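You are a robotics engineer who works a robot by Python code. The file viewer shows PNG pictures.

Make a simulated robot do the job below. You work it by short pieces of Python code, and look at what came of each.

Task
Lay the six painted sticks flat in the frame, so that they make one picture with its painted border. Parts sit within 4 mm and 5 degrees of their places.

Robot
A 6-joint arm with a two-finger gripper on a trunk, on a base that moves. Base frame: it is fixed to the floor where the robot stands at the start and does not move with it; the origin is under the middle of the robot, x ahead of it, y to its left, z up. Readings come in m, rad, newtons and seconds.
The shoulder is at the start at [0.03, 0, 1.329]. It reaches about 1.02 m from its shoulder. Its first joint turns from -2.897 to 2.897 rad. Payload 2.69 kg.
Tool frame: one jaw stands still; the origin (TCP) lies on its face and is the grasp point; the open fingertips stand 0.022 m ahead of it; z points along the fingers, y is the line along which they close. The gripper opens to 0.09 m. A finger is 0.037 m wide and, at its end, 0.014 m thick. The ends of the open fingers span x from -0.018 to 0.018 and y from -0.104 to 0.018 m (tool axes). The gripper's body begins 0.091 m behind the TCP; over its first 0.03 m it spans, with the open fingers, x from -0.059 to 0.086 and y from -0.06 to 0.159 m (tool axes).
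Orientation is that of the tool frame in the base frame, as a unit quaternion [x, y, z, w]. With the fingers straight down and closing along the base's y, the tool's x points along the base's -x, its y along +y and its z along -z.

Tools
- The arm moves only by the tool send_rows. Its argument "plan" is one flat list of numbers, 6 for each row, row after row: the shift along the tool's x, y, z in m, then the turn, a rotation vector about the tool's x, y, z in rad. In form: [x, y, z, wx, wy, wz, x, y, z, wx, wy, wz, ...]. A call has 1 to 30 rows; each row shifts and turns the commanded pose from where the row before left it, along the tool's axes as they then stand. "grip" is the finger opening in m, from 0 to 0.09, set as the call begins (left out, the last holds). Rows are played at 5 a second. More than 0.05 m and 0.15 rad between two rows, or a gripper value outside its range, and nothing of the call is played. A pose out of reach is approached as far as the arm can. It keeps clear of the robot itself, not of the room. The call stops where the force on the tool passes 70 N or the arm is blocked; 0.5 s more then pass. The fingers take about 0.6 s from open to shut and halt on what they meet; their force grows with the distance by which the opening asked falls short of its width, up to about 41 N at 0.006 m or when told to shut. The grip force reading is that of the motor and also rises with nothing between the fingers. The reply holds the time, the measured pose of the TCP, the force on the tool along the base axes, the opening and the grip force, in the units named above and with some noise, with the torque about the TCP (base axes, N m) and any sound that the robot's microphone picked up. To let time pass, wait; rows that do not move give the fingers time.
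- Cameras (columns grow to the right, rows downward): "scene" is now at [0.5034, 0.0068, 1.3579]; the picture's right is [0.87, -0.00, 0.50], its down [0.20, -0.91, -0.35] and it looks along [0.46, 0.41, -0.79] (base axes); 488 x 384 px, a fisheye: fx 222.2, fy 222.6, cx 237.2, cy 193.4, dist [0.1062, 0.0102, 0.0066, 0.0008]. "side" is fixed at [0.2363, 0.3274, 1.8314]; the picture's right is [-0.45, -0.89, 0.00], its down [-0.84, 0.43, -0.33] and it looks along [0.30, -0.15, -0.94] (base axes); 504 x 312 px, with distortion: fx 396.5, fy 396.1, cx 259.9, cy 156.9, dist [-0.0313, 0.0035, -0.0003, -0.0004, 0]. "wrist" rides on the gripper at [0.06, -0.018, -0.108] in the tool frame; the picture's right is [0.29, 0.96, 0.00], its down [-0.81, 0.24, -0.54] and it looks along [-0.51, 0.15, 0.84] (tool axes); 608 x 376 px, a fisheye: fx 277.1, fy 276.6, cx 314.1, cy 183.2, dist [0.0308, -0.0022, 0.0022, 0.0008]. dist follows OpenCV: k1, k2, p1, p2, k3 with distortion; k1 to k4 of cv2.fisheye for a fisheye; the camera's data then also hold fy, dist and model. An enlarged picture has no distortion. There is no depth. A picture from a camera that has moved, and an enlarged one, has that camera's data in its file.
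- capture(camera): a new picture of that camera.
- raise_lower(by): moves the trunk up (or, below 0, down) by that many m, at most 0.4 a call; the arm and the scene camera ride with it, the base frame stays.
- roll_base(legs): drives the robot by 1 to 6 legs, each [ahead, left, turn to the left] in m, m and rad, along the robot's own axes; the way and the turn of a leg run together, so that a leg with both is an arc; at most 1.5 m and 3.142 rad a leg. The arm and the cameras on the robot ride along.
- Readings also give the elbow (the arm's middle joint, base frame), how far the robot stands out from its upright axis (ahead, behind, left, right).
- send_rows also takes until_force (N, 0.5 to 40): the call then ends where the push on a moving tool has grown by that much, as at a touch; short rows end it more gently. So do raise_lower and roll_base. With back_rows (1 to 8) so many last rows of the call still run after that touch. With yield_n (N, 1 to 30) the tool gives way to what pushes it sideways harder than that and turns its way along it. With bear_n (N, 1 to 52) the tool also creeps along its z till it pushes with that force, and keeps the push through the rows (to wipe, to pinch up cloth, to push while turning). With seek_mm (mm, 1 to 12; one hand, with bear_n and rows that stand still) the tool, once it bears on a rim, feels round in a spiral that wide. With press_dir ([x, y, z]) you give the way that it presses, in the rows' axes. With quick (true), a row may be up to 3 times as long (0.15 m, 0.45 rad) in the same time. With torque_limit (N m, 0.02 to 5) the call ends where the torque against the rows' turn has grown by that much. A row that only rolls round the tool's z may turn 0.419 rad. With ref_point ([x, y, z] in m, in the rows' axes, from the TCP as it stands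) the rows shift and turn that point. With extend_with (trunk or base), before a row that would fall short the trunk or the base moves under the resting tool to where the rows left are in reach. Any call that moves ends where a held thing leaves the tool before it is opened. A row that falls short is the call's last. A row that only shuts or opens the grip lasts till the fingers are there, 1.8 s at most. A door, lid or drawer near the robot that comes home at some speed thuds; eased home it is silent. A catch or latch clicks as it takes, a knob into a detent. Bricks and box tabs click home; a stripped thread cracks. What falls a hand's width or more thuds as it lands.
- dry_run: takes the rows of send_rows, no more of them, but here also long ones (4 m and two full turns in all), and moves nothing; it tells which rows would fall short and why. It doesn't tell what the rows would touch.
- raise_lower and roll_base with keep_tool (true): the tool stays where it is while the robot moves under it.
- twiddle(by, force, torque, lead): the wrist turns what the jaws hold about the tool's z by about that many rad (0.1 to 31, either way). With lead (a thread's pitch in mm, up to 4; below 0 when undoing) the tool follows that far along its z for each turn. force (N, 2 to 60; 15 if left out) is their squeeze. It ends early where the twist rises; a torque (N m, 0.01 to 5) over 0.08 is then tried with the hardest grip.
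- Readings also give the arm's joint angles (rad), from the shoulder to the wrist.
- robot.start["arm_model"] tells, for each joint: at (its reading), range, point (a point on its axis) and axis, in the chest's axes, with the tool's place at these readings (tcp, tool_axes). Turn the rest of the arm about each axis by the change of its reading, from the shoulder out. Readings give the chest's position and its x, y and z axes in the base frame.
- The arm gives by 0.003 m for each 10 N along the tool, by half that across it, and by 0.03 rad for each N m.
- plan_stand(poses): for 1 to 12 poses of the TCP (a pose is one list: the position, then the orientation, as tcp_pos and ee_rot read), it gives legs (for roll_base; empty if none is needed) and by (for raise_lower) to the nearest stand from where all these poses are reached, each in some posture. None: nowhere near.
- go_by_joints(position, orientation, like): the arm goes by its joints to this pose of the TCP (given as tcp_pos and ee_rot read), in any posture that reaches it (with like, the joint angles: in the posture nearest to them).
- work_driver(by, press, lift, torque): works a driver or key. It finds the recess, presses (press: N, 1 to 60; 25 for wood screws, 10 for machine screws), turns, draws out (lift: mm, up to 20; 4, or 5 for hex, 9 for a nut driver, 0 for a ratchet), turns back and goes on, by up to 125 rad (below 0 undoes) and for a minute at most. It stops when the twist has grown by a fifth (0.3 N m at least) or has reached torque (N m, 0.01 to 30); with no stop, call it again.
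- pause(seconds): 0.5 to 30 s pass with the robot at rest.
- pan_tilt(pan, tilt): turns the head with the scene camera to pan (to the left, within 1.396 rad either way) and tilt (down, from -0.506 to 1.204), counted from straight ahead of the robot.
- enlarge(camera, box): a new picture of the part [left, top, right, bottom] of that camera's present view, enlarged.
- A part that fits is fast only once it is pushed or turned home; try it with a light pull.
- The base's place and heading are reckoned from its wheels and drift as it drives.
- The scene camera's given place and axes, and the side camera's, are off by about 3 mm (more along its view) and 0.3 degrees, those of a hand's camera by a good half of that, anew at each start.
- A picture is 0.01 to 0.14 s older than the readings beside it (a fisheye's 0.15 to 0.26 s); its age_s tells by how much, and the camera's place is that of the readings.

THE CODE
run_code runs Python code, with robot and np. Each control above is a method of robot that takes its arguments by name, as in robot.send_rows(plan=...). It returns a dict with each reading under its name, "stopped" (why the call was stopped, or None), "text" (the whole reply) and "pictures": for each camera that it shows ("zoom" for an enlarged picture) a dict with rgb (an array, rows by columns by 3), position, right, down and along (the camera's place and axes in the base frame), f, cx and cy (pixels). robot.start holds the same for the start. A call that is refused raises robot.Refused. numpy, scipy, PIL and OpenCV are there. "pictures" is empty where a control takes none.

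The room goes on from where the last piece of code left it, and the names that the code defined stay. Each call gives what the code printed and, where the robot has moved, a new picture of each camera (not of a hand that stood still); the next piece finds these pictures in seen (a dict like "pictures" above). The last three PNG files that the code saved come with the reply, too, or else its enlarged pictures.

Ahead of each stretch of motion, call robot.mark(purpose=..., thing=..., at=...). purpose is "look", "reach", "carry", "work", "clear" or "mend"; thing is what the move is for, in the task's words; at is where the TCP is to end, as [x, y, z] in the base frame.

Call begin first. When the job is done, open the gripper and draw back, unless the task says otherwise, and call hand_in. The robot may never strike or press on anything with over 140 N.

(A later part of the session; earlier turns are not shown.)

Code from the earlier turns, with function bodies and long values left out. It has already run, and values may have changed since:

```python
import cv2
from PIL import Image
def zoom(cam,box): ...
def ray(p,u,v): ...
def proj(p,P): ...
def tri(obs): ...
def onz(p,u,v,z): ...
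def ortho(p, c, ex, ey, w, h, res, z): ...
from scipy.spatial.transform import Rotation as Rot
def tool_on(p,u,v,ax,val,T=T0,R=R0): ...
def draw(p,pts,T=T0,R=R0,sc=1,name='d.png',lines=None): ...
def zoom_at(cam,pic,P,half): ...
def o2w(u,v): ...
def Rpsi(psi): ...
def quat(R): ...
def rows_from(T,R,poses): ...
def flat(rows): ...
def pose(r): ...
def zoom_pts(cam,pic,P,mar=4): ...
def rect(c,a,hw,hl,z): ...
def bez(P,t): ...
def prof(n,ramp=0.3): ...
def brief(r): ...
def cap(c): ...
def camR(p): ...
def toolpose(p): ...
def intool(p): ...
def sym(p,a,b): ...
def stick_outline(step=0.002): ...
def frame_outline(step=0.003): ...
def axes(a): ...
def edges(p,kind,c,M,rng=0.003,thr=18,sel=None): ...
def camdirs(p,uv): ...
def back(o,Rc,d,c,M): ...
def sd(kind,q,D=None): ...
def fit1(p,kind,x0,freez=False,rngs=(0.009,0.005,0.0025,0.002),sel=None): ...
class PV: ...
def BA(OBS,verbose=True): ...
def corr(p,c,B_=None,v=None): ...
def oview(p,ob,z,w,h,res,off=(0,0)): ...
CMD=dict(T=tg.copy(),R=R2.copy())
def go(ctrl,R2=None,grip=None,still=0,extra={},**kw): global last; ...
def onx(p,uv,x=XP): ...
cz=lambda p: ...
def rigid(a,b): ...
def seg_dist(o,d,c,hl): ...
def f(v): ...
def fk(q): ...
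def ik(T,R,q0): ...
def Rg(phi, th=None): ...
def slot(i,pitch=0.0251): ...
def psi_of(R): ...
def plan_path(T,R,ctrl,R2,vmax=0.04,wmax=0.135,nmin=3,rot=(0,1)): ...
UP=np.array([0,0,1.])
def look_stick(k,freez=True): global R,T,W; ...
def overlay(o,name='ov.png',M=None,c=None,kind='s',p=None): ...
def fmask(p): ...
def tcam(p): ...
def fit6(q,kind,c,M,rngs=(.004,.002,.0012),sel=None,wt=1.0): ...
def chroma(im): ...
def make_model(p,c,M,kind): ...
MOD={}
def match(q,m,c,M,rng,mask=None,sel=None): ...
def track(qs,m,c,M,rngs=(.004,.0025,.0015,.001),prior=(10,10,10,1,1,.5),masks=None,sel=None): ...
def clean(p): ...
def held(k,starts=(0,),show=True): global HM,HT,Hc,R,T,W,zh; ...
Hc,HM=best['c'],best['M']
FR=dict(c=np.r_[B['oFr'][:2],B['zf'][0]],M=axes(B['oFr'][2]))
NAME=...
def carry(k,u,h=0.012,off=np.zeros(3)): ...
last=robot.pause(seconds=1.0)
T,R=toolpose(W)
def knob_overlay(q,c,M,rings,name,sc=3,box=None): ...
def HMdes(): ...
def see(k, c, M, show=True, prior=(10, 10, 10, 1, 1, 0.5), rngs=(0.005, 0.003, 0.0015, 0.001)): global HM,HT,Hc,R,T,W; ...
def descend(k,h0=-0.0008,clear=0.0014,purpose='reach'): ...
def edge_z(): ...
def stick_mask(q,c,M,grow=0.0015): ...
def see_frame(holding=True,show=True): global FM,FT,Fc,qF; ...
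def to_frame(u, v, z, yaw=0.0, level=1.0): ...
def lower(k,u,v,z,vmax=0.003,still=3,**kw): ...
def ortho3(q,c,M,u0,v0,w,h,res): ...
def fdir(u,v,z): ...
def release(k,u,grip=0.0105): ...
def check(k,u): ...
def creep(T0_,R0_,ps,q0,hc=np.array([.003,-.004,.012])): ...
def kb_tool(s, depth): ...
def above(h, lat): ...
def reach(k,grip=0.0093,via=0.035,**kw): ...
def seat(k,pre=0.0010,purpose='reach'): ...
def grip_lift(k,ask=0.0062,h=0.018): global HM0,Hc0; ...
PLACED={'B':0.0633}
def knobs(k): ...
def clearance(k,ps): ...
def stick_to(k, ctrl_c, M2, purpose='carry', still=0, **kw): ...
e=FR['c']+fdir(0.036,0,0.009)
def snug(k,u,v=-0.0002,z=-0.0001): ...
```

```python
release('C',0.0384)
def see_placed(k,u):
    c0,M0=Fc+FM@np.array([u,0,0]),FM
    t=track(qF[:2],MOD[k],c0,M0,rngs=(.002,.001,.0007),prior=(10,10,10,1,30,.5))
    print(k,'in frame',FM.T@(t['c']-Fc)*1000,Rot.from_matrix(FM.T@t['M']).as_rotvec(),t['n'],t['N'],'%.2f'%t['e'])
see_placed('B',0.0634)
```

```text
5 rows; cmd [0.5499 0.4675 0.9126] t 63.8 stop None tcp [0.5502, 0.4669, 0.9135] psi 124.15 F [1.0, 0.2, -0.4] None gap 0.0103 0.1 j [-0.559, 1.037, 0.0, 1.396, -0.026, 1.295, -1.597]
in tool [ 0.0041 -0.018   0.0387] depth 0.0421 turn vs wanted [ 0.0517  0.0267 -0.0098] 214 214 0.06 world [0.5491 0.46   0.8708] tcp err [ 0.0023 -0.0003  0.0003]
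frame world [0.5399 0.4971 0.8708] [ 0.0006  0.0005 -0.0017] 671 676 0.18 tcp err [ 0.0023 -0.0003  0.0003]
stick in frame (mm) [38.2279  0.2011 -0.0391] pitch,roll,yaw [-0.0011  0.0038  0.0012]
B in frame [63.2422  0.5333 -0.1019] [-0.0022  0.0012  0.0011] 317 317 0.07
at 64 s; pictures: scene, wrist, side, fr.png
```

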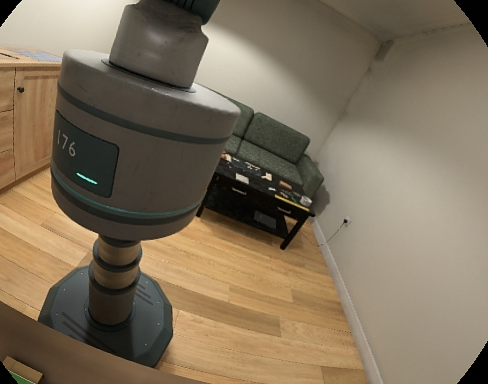

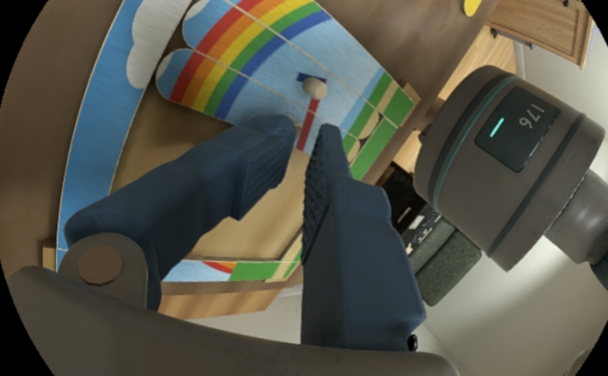

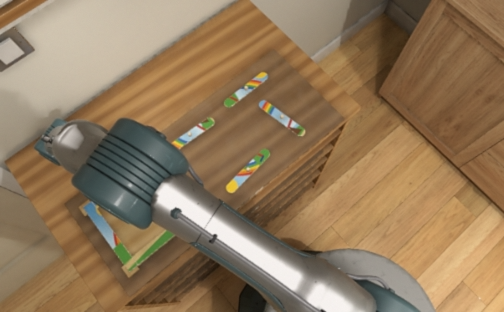

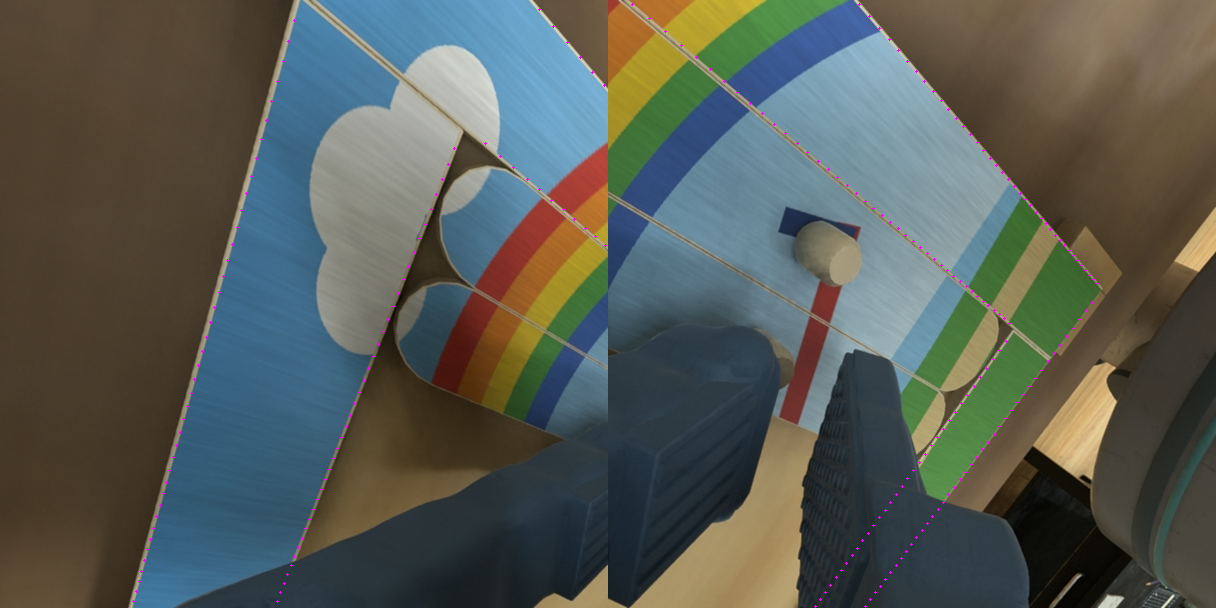

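```python
PLACED['C']=0.0382
TH=np.radians(27);DEP=0.0222;KX=0.0035
reach('F',vmax=0.042)
```

```text
18 rows; cmd [0.6083 0.0718 0.9027] t 68.0 stop None tcp [0.6083, 0.0721, 0.9029] psi 134.38 F [0.5, -0.4, -0.7] [0.0, -0.15, -0.12] gap 0.0103 0.1 j [0.094, 0.913, 0.0, 1.679, -0.442, 0.92, -2.1]
in tool [ 0.003  -0.0156  0.0359] depth 0.0391 turn vs wanted [-0.0004  0.0053 -0.0032] 226 226 0.08 world [0.6087 0.0692 0.8641] tcp err [0.0002 0.001  0.0006]
wanted [ 0.0035 -0.0156  0.0349]
at 68 s; pictures: scene, wrist, side, 255_zoom.png, 256_zoom.png
```

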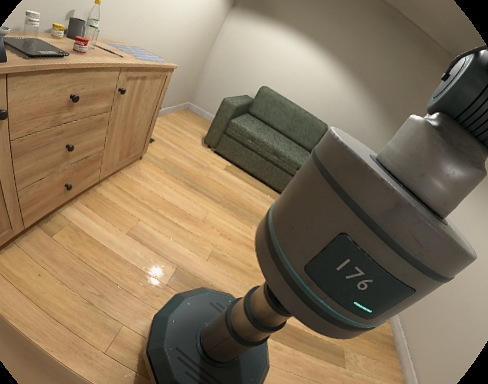

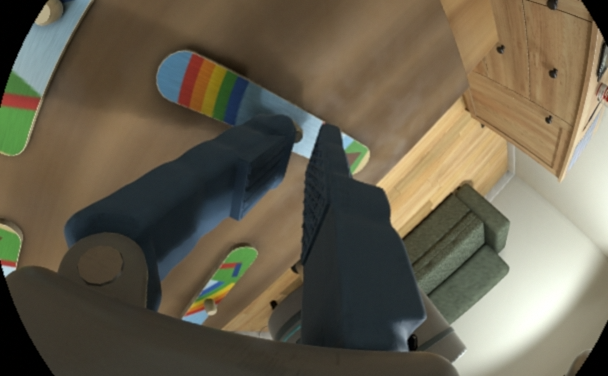

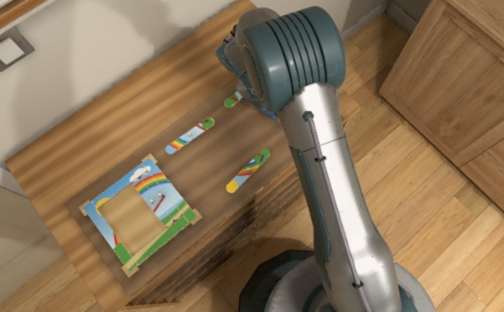

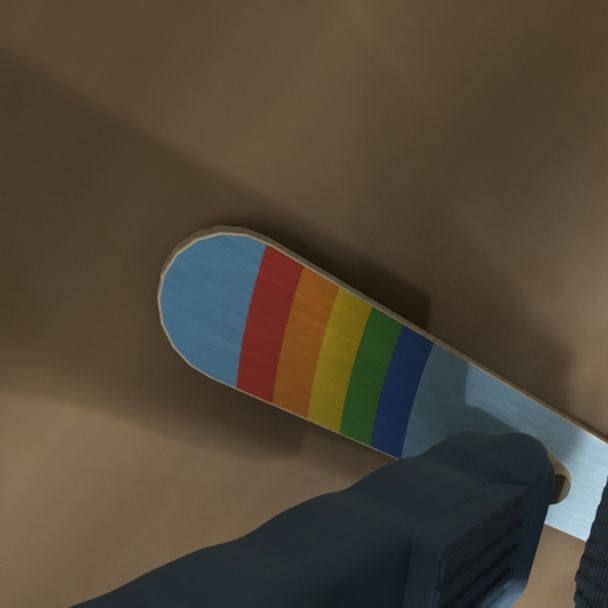

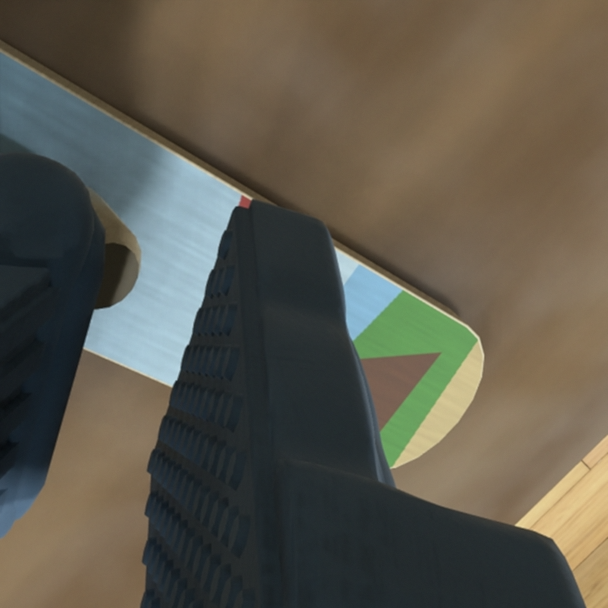

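```python
seat('F',pre=0.0016)
if -Hc@HM[:,2]<0.0238: grip_lift('F',h=0.02)
```

```text
9 rows; cmd [0.6061 0.0703 0.8842] t 69.9 stop None tcp [0.6074, 0.0696, 0.8871] psi 134.17 F [-0.5, 0.6, 5.9] [-0.15, -0.03, 6.38] gap 0.0077 14.1 j [0.094, 0.944, 0.0, 1.676, -0.459, 0.892, -2.077]
in tool [ 0.0038 -0.0091  0.0201] depth 0.0221 turn vs wanted [-0.0023  0.0058 -0.0035] 222 222 0.07 world [0.6093 0.0671 0.8643] tcp err [0.0014 0.0003 0.0023]
wanted [ 0.0035 -0.0101  0.0198] (array([ 0.0038, -0.0001,  0.0135]), np.float64(26.987737310016765))
3 rows; cmd [0.6061 0.0703 0.8842] t 70.7 stop None tcp [0.6074, 0.0696, 0.8871] psi 134.17 F [0.0, -0.2, 6.7] [0.08, -0.02, 6.14] gap 0.0077 13.5 j [0.094, 0.944, 0.0, 1.676, -0.461, 0.892, -2.077]
in tool [ 0.0038 -0.009   0.0201] depth 0.0220 turn vs wanted [-0.0016  0.0056 -0.0033] 222 222 0.06 world [0.6093 0.0671 0.8645] tcp err [0.0013 0.0002 0.0023]
(array([ 0.0038, -0.    ,  0.0135]), np.float64(27.026680384041523))
7 rows; cmd [0.6061 0.0703 0.9042] t 72.3 stop None tcp [0.6051, 0.0698, 0.9034] psi 134.18 F [0.9, -0.1, -1.0] None gap 0.0077 13.6 j [0.098, 0.904, 0.0, 1.695, -0.452, 0.908, -2.091]
held [ 0.0038 -0.0091  0.0201] turn since grip [-0.0003  0.0003 -0.0004] 205 205 0.07 mean res -0.00 normal [ 0.0003 -0.0065  1.    ]
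(array([ 0.0038, -0.0001,  0.0134]), np.float64(27.01466350996916)) depth 0.0220
at 72 s; pictures: scene, wrist, side, zg.png
```

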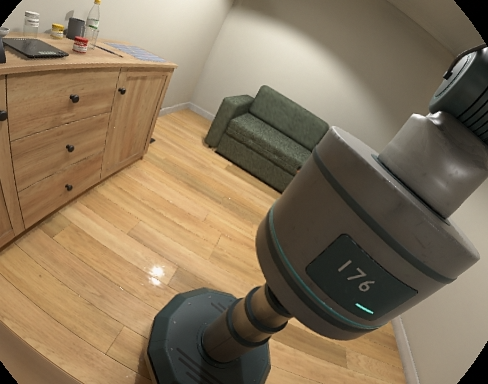

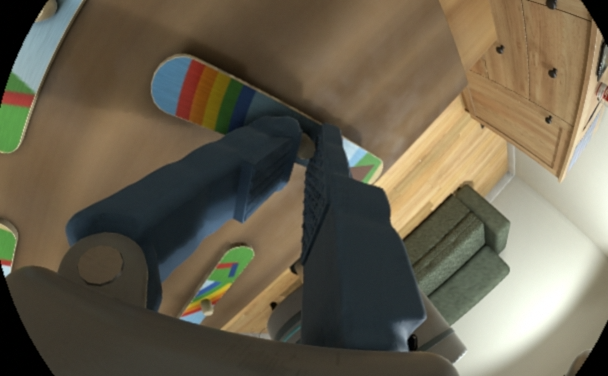

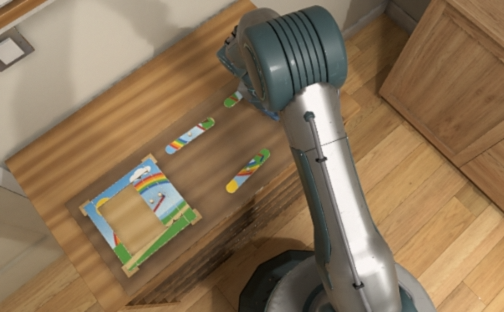

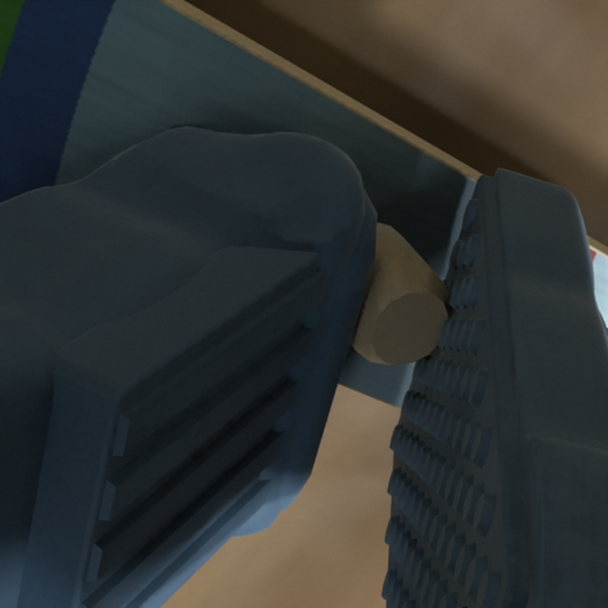

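```python
Hc0,HM0=Hc.copy(),HM.copy()
stick_to('F',[[0.603,0.11,0.889],[0.575,0.33,0.888]],FR['M'],vmax=0.016,wmax=0.065)
if abs(edge_z()[1]-27)<2:
    e=FR['c']+fdir(0.0112,-0.0008,0.009)
    stick_to('F',[[0.567,0.37,0.894],e+fdir(0.025,0,0.022),e+fdir(-0.002,0,0.024),e],FR['M'],vmax=0.015,wmax=0.065,still=3)
    see_frame()
```

```text
23 {'A': np.float64(7.5), 'E': np.float64(48.4), 'D': np.float64(14.2), 'C': np.float64(115.7), 'B': np.float64(90.6)}
23 rows; cmd [0.5737 0.3338 0.91  ] t 77.8 stop None tcp [0.5728, 0.3334, 0.9101] psi 123.87 F [0.0, 1.5, -0.9] None gap 0.0077 14.0 j [-0.337, 0.909, 0.0, 1.656, -0.138, 1.033, -1.728]
held [ 0.0038 -0.0091  0.0201] turn since grip [-0.0002  0.0003 -0.0007] 205 205 0.07 mean res -0.00 normal [ 0.0003 -0.0021  1.    ]
(array([ 0.0038, -0.0001,  0.0134]), np.float64(27.012965938009984)) depth 0.0220
16 {'A': np.float64(86.9), 'E': np.float64(231.2), 'D': np.float64(36.8), 'C': np.float64(5.9), 'B': np.float64(10.4)}
19 rows; cmd [0.5404 0.4906 0.901 ] t 81.7 stop None tcp [0.5399, 0.4885, 0.9022] psi 123.87 F [0.9, 0.7, 0.0] [-0.07, 0.08, -0.63] gap 0.0077 13.5 j [-0.593, 0.991, 0.0, 1.494, -0.003, 1.124, -1.567]
held [ 0.0037 -0.0091  0.0201] turn since grip [-0.0009 -0.0025 -0.0009] 203 203 0.07 mean res -0.01 normal [-0.0001  0.0008  1.    ]
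(array([ 0.0038, -0.0001,  0.0135]), np.float64(26.918776562543396)) depth 0.0220
frame world [0.5403 0.4977 0.8701] [ 0.0005 -0.001   0.0004] 535 540 0.16 tcp err [ 0.0015 -0.0014  0.0004]
stick in frame (mm) [12.6302 -0.1605  9.1989] pitch,roll,yaw [-0.0007  0.0002 -0.0007]
at 82 s; pictures: scene, wrist, side, fr.png
```

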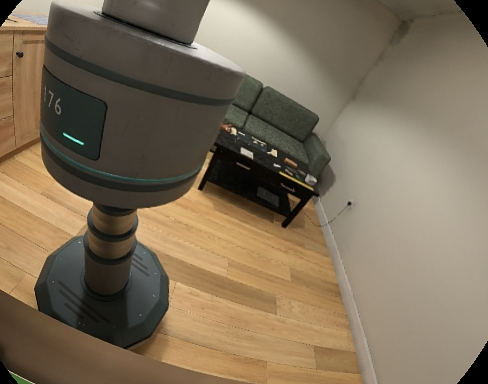

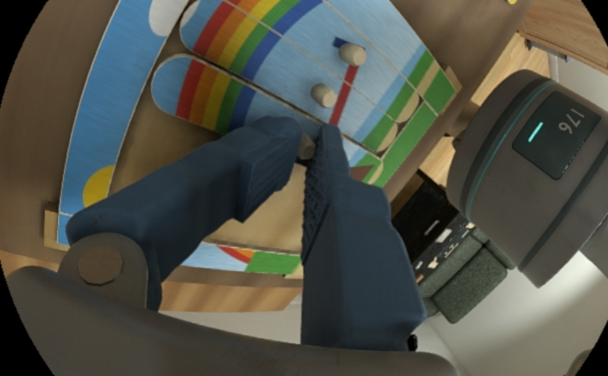

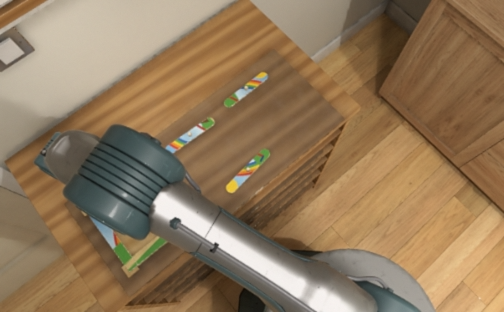

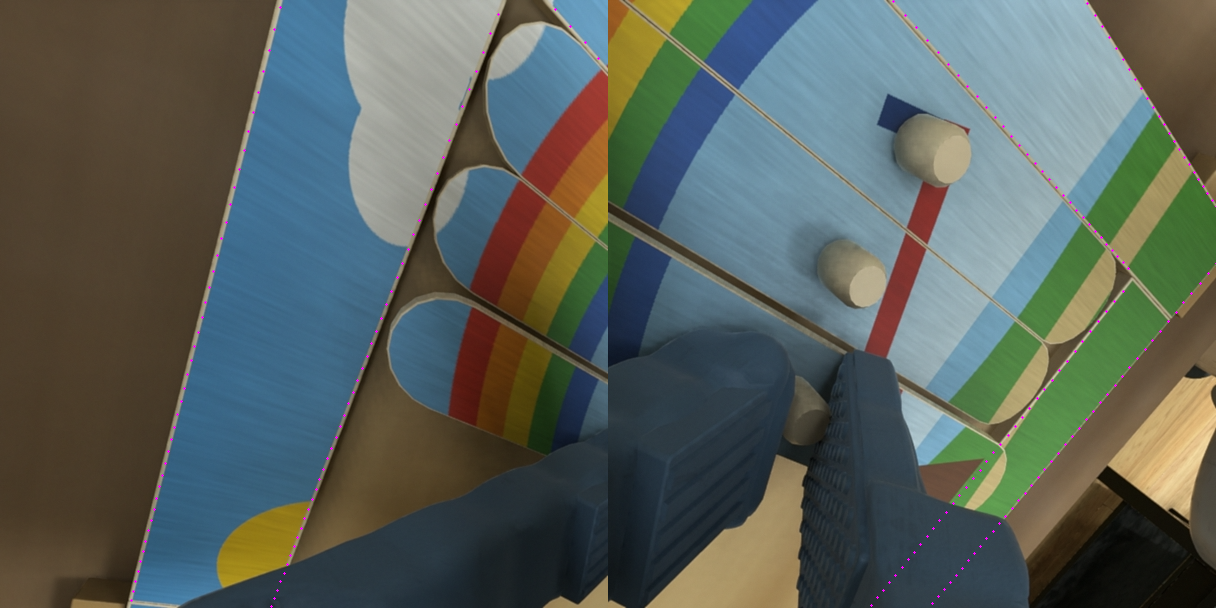

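```python
def inside():
    p=FM.T@(Hc-Fc);e=Rot.from_matrix(FM.T@HM).as_rotvec();f=np.array(last.get('mean force',last['ft_force']))
    return p[2]+abs(e[0])*0.075<0.0036 and f[2]<1.2 and abs(p[1])<0.001
lower('F',0.0119,-0.0001,0.0024,still=2)
if inside(): snug('F',0.0141,z=-0.0003)
```

```text
5 rows; cmd [0.5402 0.4913 0.8942] t 82.8 stop None tcp [0.5409, 0.4898, 0.8939] psi 123.86 F [0.0, 1.1, 0.1] [0.24, -0.39, -0.15] gap 0.0077 13.6 j [-0.595, 1.007, 0.0, 1.484, -0.003, 1.117, -1.566]
held [ 0.0038 -0.0091  0.0201] turn since grip [-0.0005 -0.0021 -0.001 ] 204 204 0.07 mean res -0.01 normal [-0.0008  0.      1.    ]
(array([ 0.0038, -0.0001,  0.0135]), np.float64(26.94330540148229))
frame world [0.5394 0.4974 0.87  ] [ 0.0012 -0.0007  0.    ] 512 517 0.16 tcp err [ 0.001  -0.0011  0.0002]
stick in frame (mm) [11.4635  0.5181  2.3624] pitch,roll,yaw [-0.0005  0.0005 -0.0011]
5 rows; cmd [0.5402 0.4885 0.8915] t 83.9 stop None tcp [0.5412, 0.4881, 0.8922] psi 123.86 F [-0.6, 0.2, 2.4] [-0.04, 0.21, 1.63] gap 0.0077 13.3 j [-0.592, 1.009, 0.0, 1.487, -0.003, 1.112, -1.569]
held [ 0.0037 -0.0091  0.0202] turn since grip [-0.0022 -0.0017  0.0012] 205 205 0.07 mean res -0.01 normal [0.002 0.    1.   ]
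frame world [0.5396 0.4973 0.8709] [ 0.0007 -0.0009 -0.0025] 514 519 0.16 tcp err [ 0.0011 -0.0006  0.0013]
stick in frame (mm) [13.4314 -0.2338 -0.1899] pitch,roll,yaw [-0.0026  0.0013  0.0013]
at 84 s; pictures: scene, wrist, side, fr.png
```

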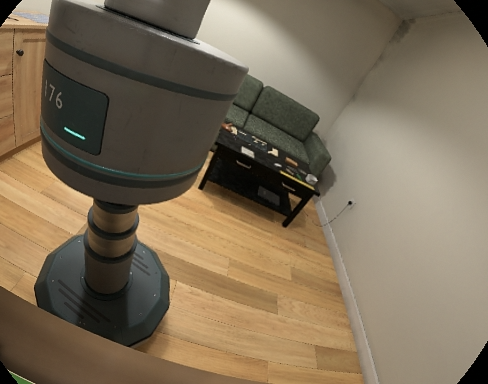

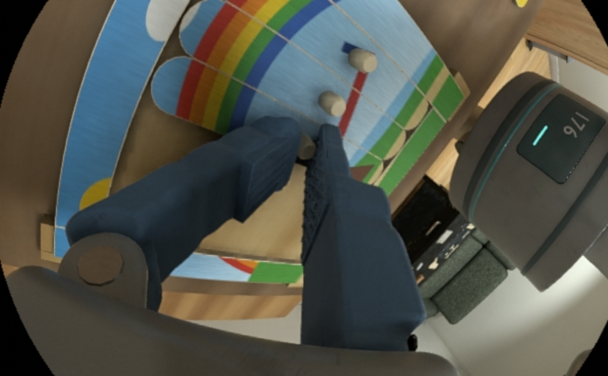

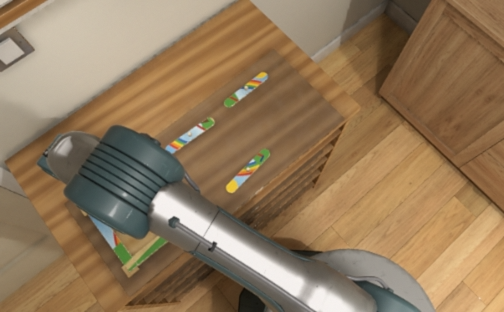

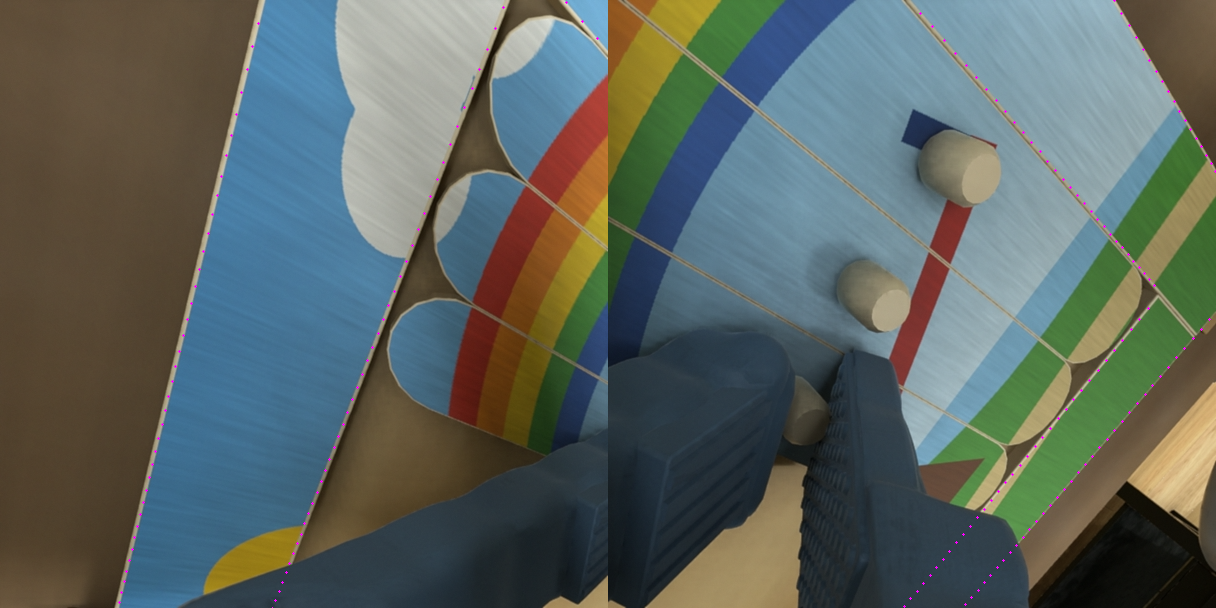

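```python
release('F',0.0134,grip=0.011)
p=FM.T@(Hc-Fc)
if abs(p[2])<0.0006 and p[0]>0.0128:
    PLACED['F']=p[0]
    reach('D')
```

```text
5 rows; cmd [0.5435 0.4908 0.9115] t 85.0 stop None tcp [0.5454, 0.4895, 0.9137] psi 123.86 F [0.1, 0.3, -0.6] None gap 0.0108 0.0 j [-0.592, 0.977, 0.0, 1.482, -0.005, 1.15, -1.569]
in tool [ 0.0032 -0.0147  0.038 ] depth 0.0405 turn vs wanted [-0.0012  0.0117 -0.0032] 229 229 0.07 world [0.5428 0.4846 0.8717] tcp err [ 0.0009 -0.0011  0.0007]
frame world [0.5396 0.4974 0.8719] [0.0003 0.0009 0.0006] 577 585 0.17 tcp err [ 0.0009 -0.0011  0.0007]
stick in frame (mm) [13.1837  0.1081 -0.2075] pitch,roll,yaw [-0.0007  0.0079  0.0009]
21 rows; cmd [0.6683 0.3057 0.9027] t 89.3 stop None tcp [0.6684, 0.304, 0.9039] psi 211.37 F [-0.1, -0.6, 0.0] [0.17, 0.14, 0.28] gap 0.0091 0.1 j [-0.372, 0.857, 0.0, 1.819, -0.929, 0.586, -2.498]
in tool [ 0.003  -0.016   0.0365] depth 0.0397 turn vs wanted [-0.0055  0.0074  0.0009] 211 211 0.08 world [0.6734 0.3043 0.865 ] tcp err [ 0.0015 -0.0011  0.0021]
wanted [ 0.0035 -0.0156  0.0349]
at 89 s; pictures: scene, wrist, side, fr.png
```

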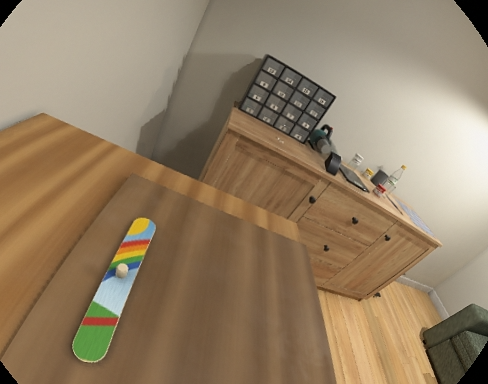

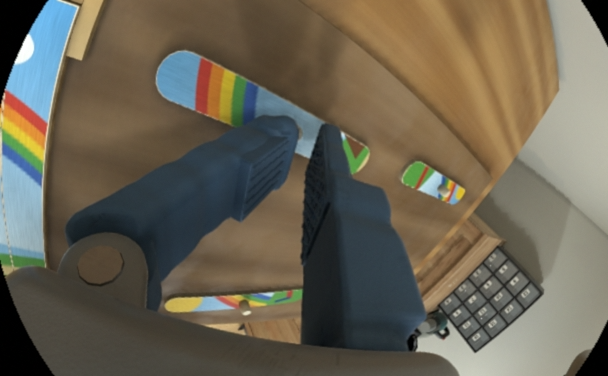

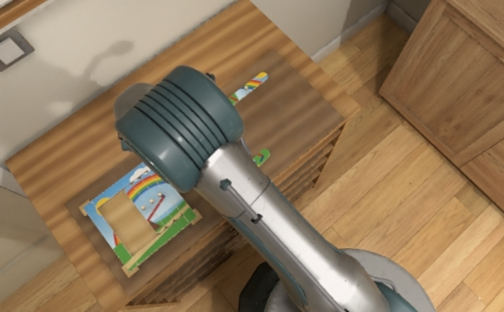

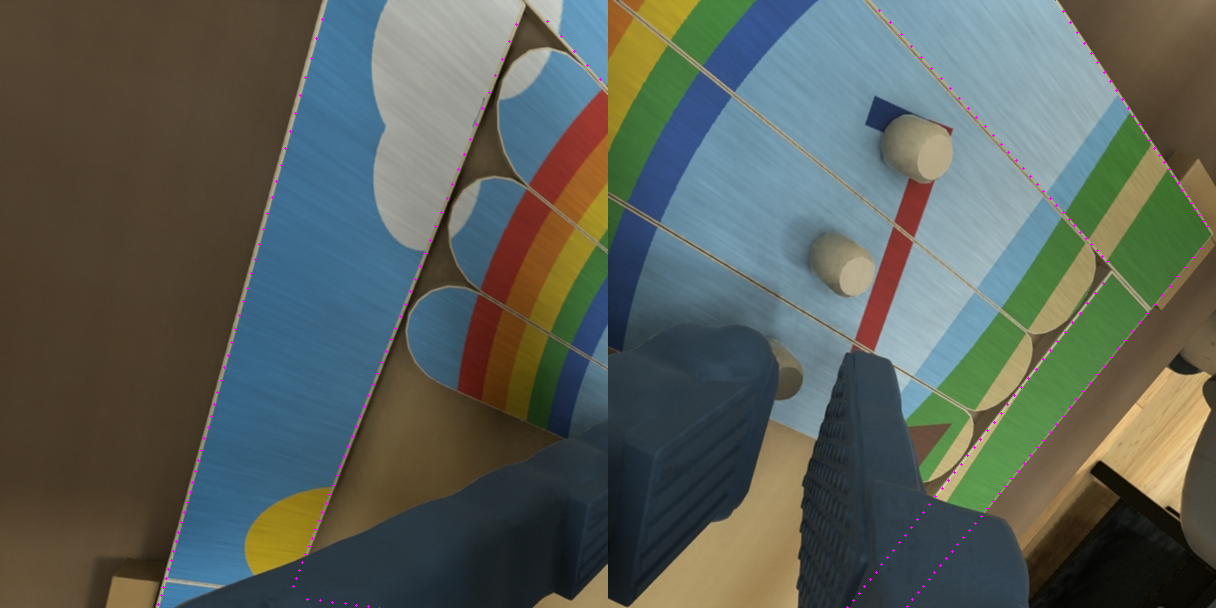

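```python
seat('D',pre=0.0016)
```

```text
9 rows; cmd [0.6692 0.3033 0.8835] t 91.2 stop None tcp [0.6703, 0.3031, 0.8885] psi 211.48 F [-1.6, -0.4, 6.0] [-2.19, 0.0, 5.85] gap 0.0091 0.0 j [-0.368, 0.894, 0.0, 1.808, -0.963, 0.565, -2.461]
in tool [ 0.004  -0.0093  0.0202] depth 0.0222 turn vs wanted [-0.008   0.0087 -0.0004] 196 196 0.08 world [0.6736 0.3056 0.8645] tcp err [0.0006 0.0009 0.0032]
wanted [ 0.0035 -0.0101  0.0198] (array([ 0.0041, -0.0003,  0.0136]), np.float64(26.740055115021235))
at 91 s; pictures: scene, wrist, side, zg.png
```

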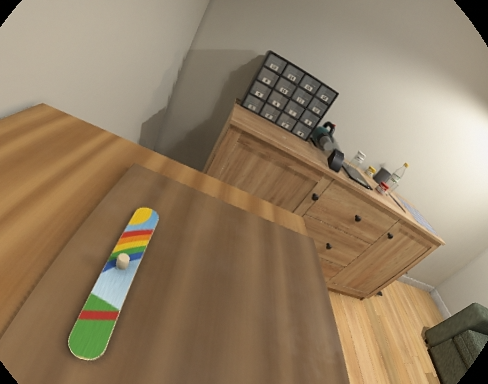

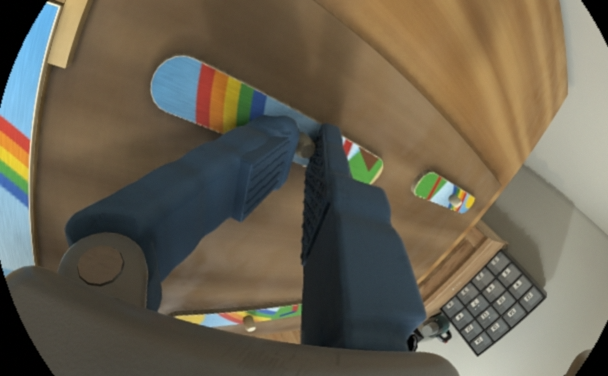

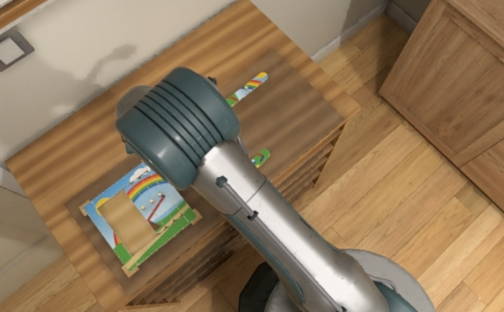

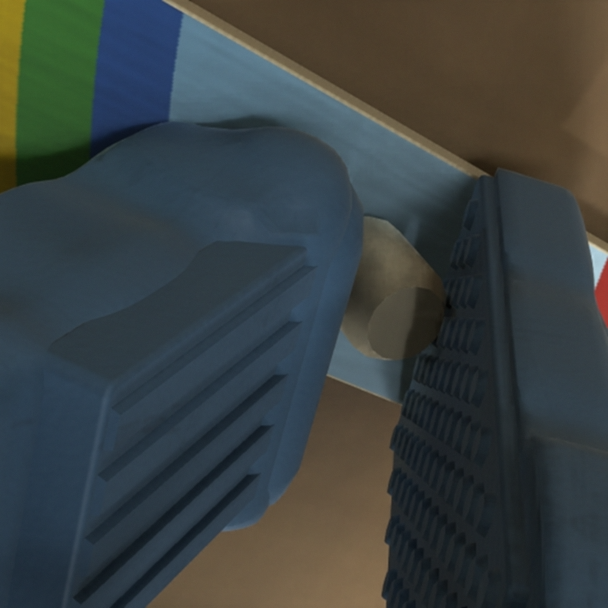

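```python
c,M=T+R@Hc,R@HM
go([CMD['T']],nmin=1,grip=0.0076,still=3)
print(last['text'])
see('D',c,M,show=False);print(edge_z())
```

```text
4 rows; cmd [0.6692 0.3033 0.8835] t 92.4 stop None tcp [0.6706, 0.3034, 0.8881] psi 211.35 F [-1.4, 0.0, 4.9] [-1.66, 0.12, 5.35] gap 0.0075 22.0 j [-0.372, 0.895, 0.0, 1.812, -0.986, 0.569, -2.435]
clock: 92.4
tcp_pos: [0.6706, 0.3034, 0.8881]
ee_rot: [0.936, 0.263, 0.065, 0.226]
ft_force: [-1.4, 0.0, 4.9]
mean force: [-1.66, 0.12, 5.35]
torque: [0.01, -0.04, 0.01]
finger_gap: 0.0075
finger_force: 22.0
joint angles: [-0.372, 0.895, 0.0, 1.812, -0.986, 0.569, -2.435]
elbow: [0.4286, 0.3245, 1.423]
joints allow a turn about the tool's z of: [5.411, -0.524]
trunk travel left (down, up): [-0.268, 0.272]
robot x, y, heading: [0.0841, 0.2018, -0.005]
stands out: [0.649, 0.27, 0.27, 0.27]
chest position: [0.085, 0.2026, 1.1977]
chest axes: [[1.0, -0.0011, -0.0028], [0.0011, 1.0, -0.001], [0.0028, 0.001, 1.0]]
head pan, tilt: [-0.525, -0.422]
in tool [ 0.004  -0.0089  0.0199] depth 0.0217 turn vs wanted [ 0.0003  0.0188 -0.0021] 196 196 0.08 world [0.6739 0.3039 0.865 ] tcp err [ 0.0006 -0.0005  0.0033]
(array([0.0041, 0.0002, 0.0133]), np.float64(27.386464532949795))
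at 92 s; pictures: scene, wrist, side, 323_zoom.png, 324_zoom.png
```

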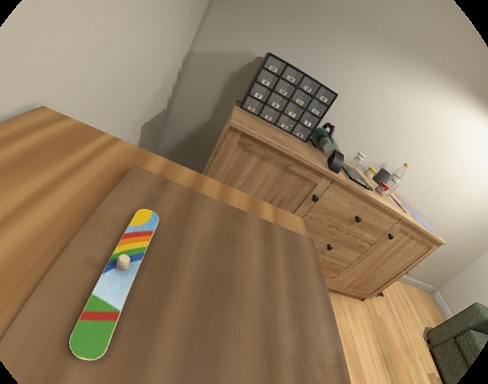

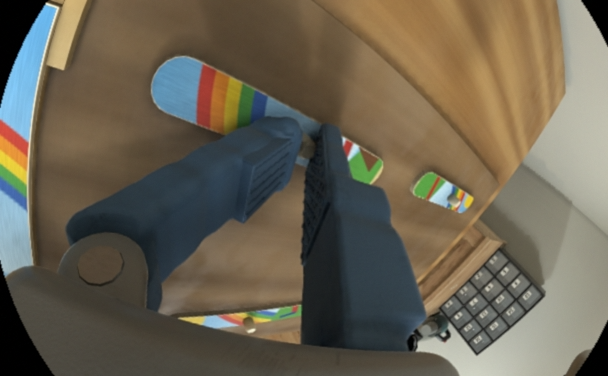

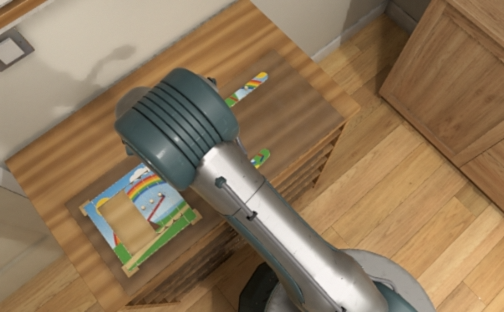

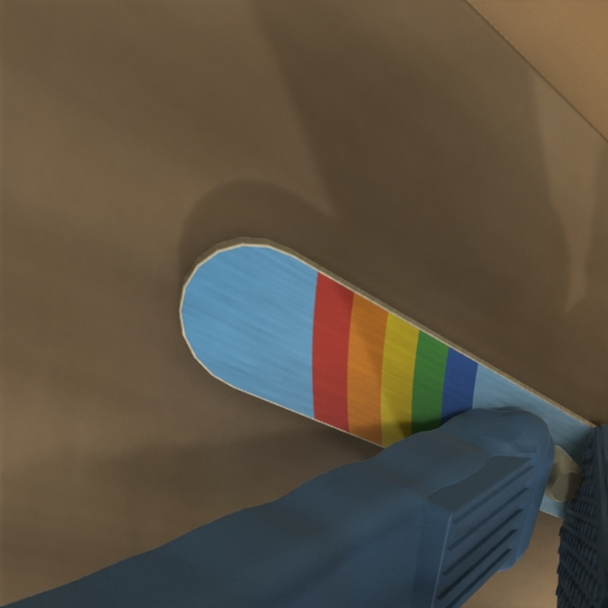

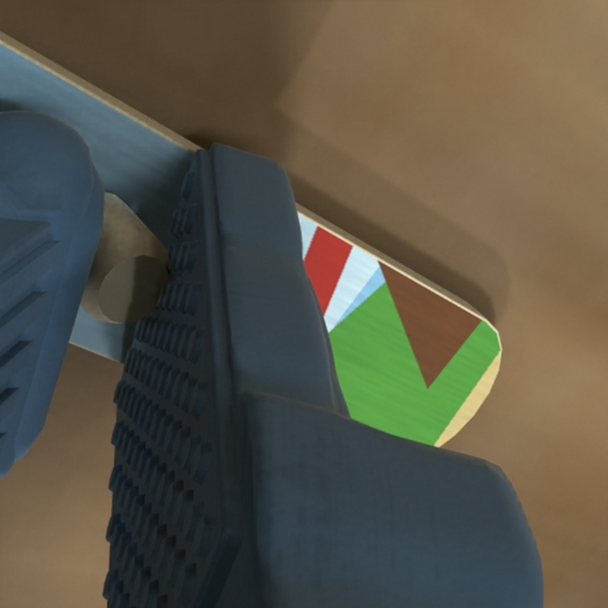

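```python
Hc0,HM0=Hc.copy(),HM.copy()
c=CMD['T']+CMD['R']@Hc
_held=held
def held(k,starts=(0,.06),show=False): _held(k,starts,show)
stick_to('D',[c+UP*0.025,c+UP*0.03+[-.01,.005,0],[0.615,0.335,0.889]],axes(np.radians(55)),vmax=0.011,wmax=0.075,rot=(0.18,1))
if edge_z()[1]<32:
    e=FR['c']+fdir(-0.0143,-0.0009,0.009)
    stick_to('D',[[0.595,0.365,0.894],e+fdir(0.04,0,0.022),e+fdir(-0.003,0,0.026),e],FR['M'],vmax=0.015,wmax=0.07,rot=(0,.75),still=3)
    see_frame()
```

```text
18 {'A': np.float64(76.7), 'E': np.float64(117.5), 'F': np.float64(128.8), 'C': np.float64(108.8), 'B': np.float64(89.9)}
18 rows; cmd [0.6111 0.3373 0.9107] t 96.1 stop None tcp [0.6115, 0.3355, 0.9119] psi 164.73 F [0.2, 0.7, -0.2] None gap 0.0075 21.8 j [-0.433, 0.897, 0.0, 1.684, -0.476, 0.918, -2.087]
held [ 0.004  -0.0089  0.0199] turn since grip [ 0.0022 -0.0022 -0.0003] 176 176 0.08 mean res -0.01 normal [-0.005  -0.0038  1.    ]
(array([0.0041, 0.0001, 0.0133]), np.float64(27.462174322796795)) depth 0.0217
19 {'A': np.float64(77.0), 'E': np.float64(208.9), 'F': np.float64(6.4), 'C': np.float64(11.2), 'B': np.float64(10.7)}
22 rows; cmd [0.5342 0.5157 0.9007] t 100.6 stop None tcp [0.5341, 0.5142, 0.9008] psi 123.59 F [-0.7, 0.5, 0.3] [-0.02, 0.0, -0.3] gap 0.0076 22.4 j [-0.634, 1.011, 0.0, 1.449, 0.01, 1.152, -1.532]
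held [ 0.0039 -0.0089  0.0199] turn since grip [ 0.0022 -0.0066 -0.0007] 179 179 0.08 mean res -0.01 normal [-0.0047 -0.0018  1.    ]
(array([0.004 , 0.0001, 0.0134]), np.float64(27.374994418174666)) depth 0.0218
frame world [0.5399 0.4967 0.8703] [ 0.0019 -0.0023  0.0012] 409 414 0.16 tcp err [ 0.0009 -0.0022  0.0005]
stick in frame (mm) [-13.1282  -0.2774   9.1237] pitch,roll,yaw [ 0.003   0.0029 -0.0011]
at 101 s; pictures: scene, wrist, side, fr.png
```

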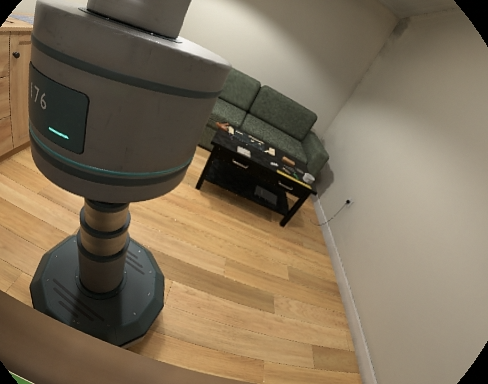

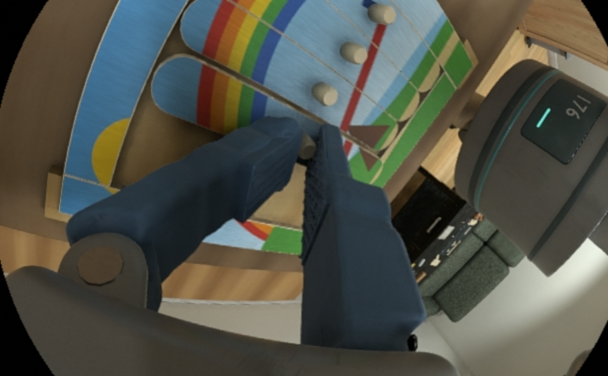

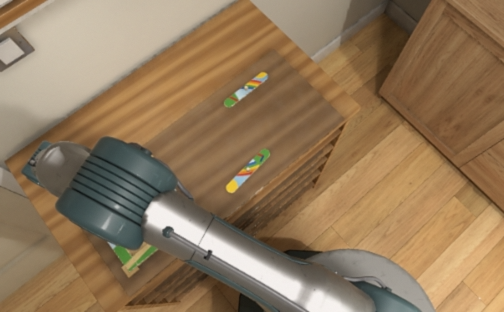

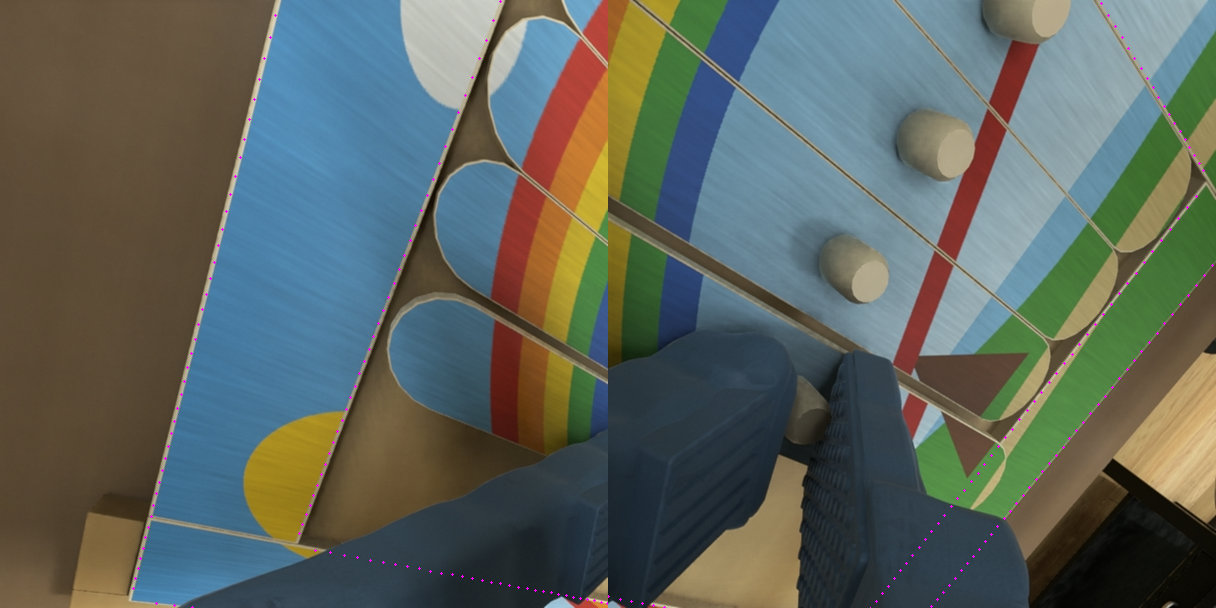

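```python
lower('D',-0.0132,-0.0002,0.0024,still=2,level=0.5)
if inside(): snug('D',-0.0108,z=-0.0002)
```

```text
5 rows; cmd [0.5343 0.5158 0.894 ] t 101.7 stop None tcp [0.5344, 0.5148, 0.893] psi 123.59 F [0.0, 0.3, 0.2] [0.2, 0.2, -0.1] gap 0.0076 22.6 j [-0.635, 1.026, 0.0, 1.44, 0.01, 1.145, -1.532]
held [ 0.004  -0.0089  0.0199] turn since grip [ 0.0024 -0.0046 -0.0008] 181 182 0.09 mean res -0.00 normal [-0.0022 -0.0043  1.    ]
(array([0.0041, 0.0001, 0.0133]), np.float64(27.426359603890344))
frame world [0.5387 0.4969 0.8715] [ 0.001  -0.0011  0.0008] 391 396 0.16 tcp err [ 0.0001 -0.0014  0.0007]
stick in frame (mm) [-13.6881   0.3236   1.4003] pitch,roll,yaw [ 0.0021  0.0047 -0.0013]
5 rows; cmd [0.5344 0.5129 0.8924] t 103.0 stop None tcp [0.5355, 0.5132, 0.8927] psi 123.55 F [-0.8, 1.4, 1.6] [-0.14, 2.74, 0.34] gap 0.0076 22.3 j [-0.632, 1.025, 0.0, 1.447, 0.007, 1.141, -1.532]
held [ 0.0039 -0.009   0.02  ] turn since grip [ 0.0064 -0.0036  0.0009] 180 180 0.09 mean res -0.01 normal [-0.0087 -0.0032  1.    ]
frame world [0.5398 0.4964 0.8707] [ 0.0015 -0.0071  0.0021] 406 411 0.16 tcp err [ 0.0011 -0.0016  0.0011]
stick in frame (mm) [-10.9888  -0.216    1.0696] pitch,roll,yaw [0.0077 0.0081 0.0015]
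at 103 s; pictures: scene, wrist, side, fr.png
```

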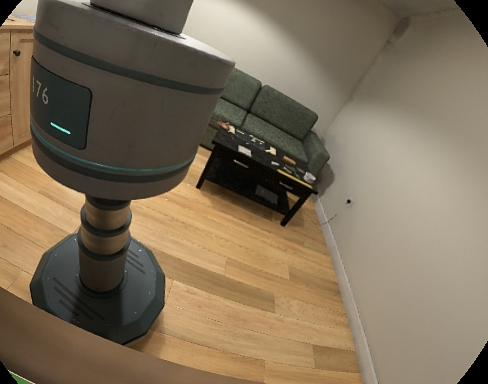

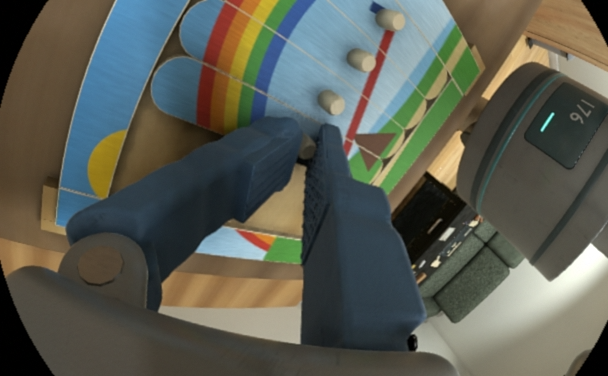

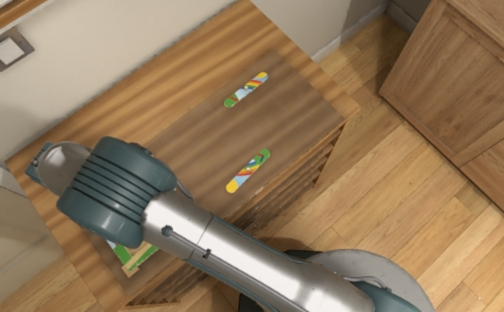

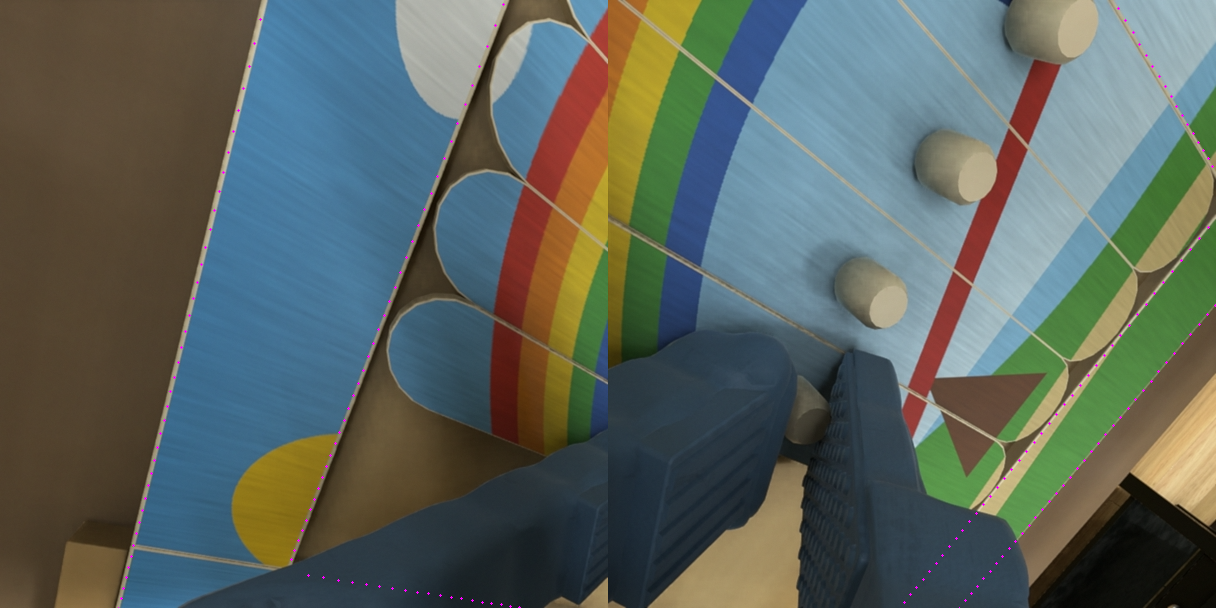

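```python
def see_frame(holding=True,show=True):
    global Fc,FM,qF,FT
    zs=[zoom('wrist',[60,0,260,200]),zoom('wrist',[240,20,440,220]),zoom('wrist',[160,160,310,310]),zoom('wrist',[380,0,540,160]),zoom('wrist',[30,110,170,250])]
    qF=[tcam(z) for z in zs]
    mk=[stick_mask(q,Hc,HM) for q in qF] if holding else None
    t=track(qF,MOD['Fr'],R.T@(FR['c']-T),R.T@FR['M'],masks=mk,rngs=(.005,.003,.0015,.001),prior=(10,10,10,300,300,.5));Fc,FM,FT=t['c'],t['M'],t
    print('frame world',T+R@Fc,Rot.from_matrix(FR['M'].T@R@FM).as_rotvec(),t['n'],t['N'],'%.2f'%t['e'],'tcp err',T-CMD['T'])
    if holding:print('stick in frame (mm)',FM.T@(Hc-Fc)*1000,'pitch,roll,yaw',Rot.from_matrix(FM.T@HM).as_rotvec())
    if show:
        ims=[]
        for q in qF[:2]:
            im=q['rgb'].copy();P,_=frame_outline()
            for u,v in proj(q,Fc+P@FM[:,:2].T):
                if abs(u)<2000 and abs(v)<2000: cv2.circle(im,(int(round(u)),int(round(v))),1,(255,0,255),-1)
            ims.append(im)
        Image.fromarray(np.hstack(ims)).save('fr.png')
release('D',-0.0115,grip=0.011)
for k in 'FCB': see_placed(k,PLACED[k])
```

```text
5 rows; cmd [0.5378 0.5151 0.9124] t 104.1 stop None tcp [0.5379, 0.5141, 0.9122] psi 123.36 F [0.1, 0.1, -0.1] None gap 0.0114 0.0 j [-0.632, 0.997, 0.0, 1.438, 0.003, 1.18, -1.531]
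in tool [ 0.0021 -0.0154  0.0378] depth 0.0405 turn vs wanted [-0.0018  0.0258 -0.0007] 209 209 0.07 world [0.5379 0.5091 0.873 ] tcp err [ 0.0016 -0.0016  0.0011]
frame world [0.5404 0.4977 0.873 ] [ 0.0005  0.0001 -0.0012] 814 825 0.16 tcp err [ 0.0016 -0.0016  0.0011]
stick in frame (mm) [-11.6719   0.239    0.018 ] pitch,roll,yaw [-0.0023  0.0076  0.0042]
F in frame [13.3341  0.0125 -0.1522] [0.     0.0021 0.0011] 338 338 0.06
C in frame [38.2851  0.1814 -0.108 ] [-0.0011  0.002   0.0013] 265 265 0.06
B in frame [63.1505  0.612   0.0647] [ 0.     -0.0005  0.002 ] 151 151 0.05
at 104 s; pictures: scene, wrist, side, fr.png
```

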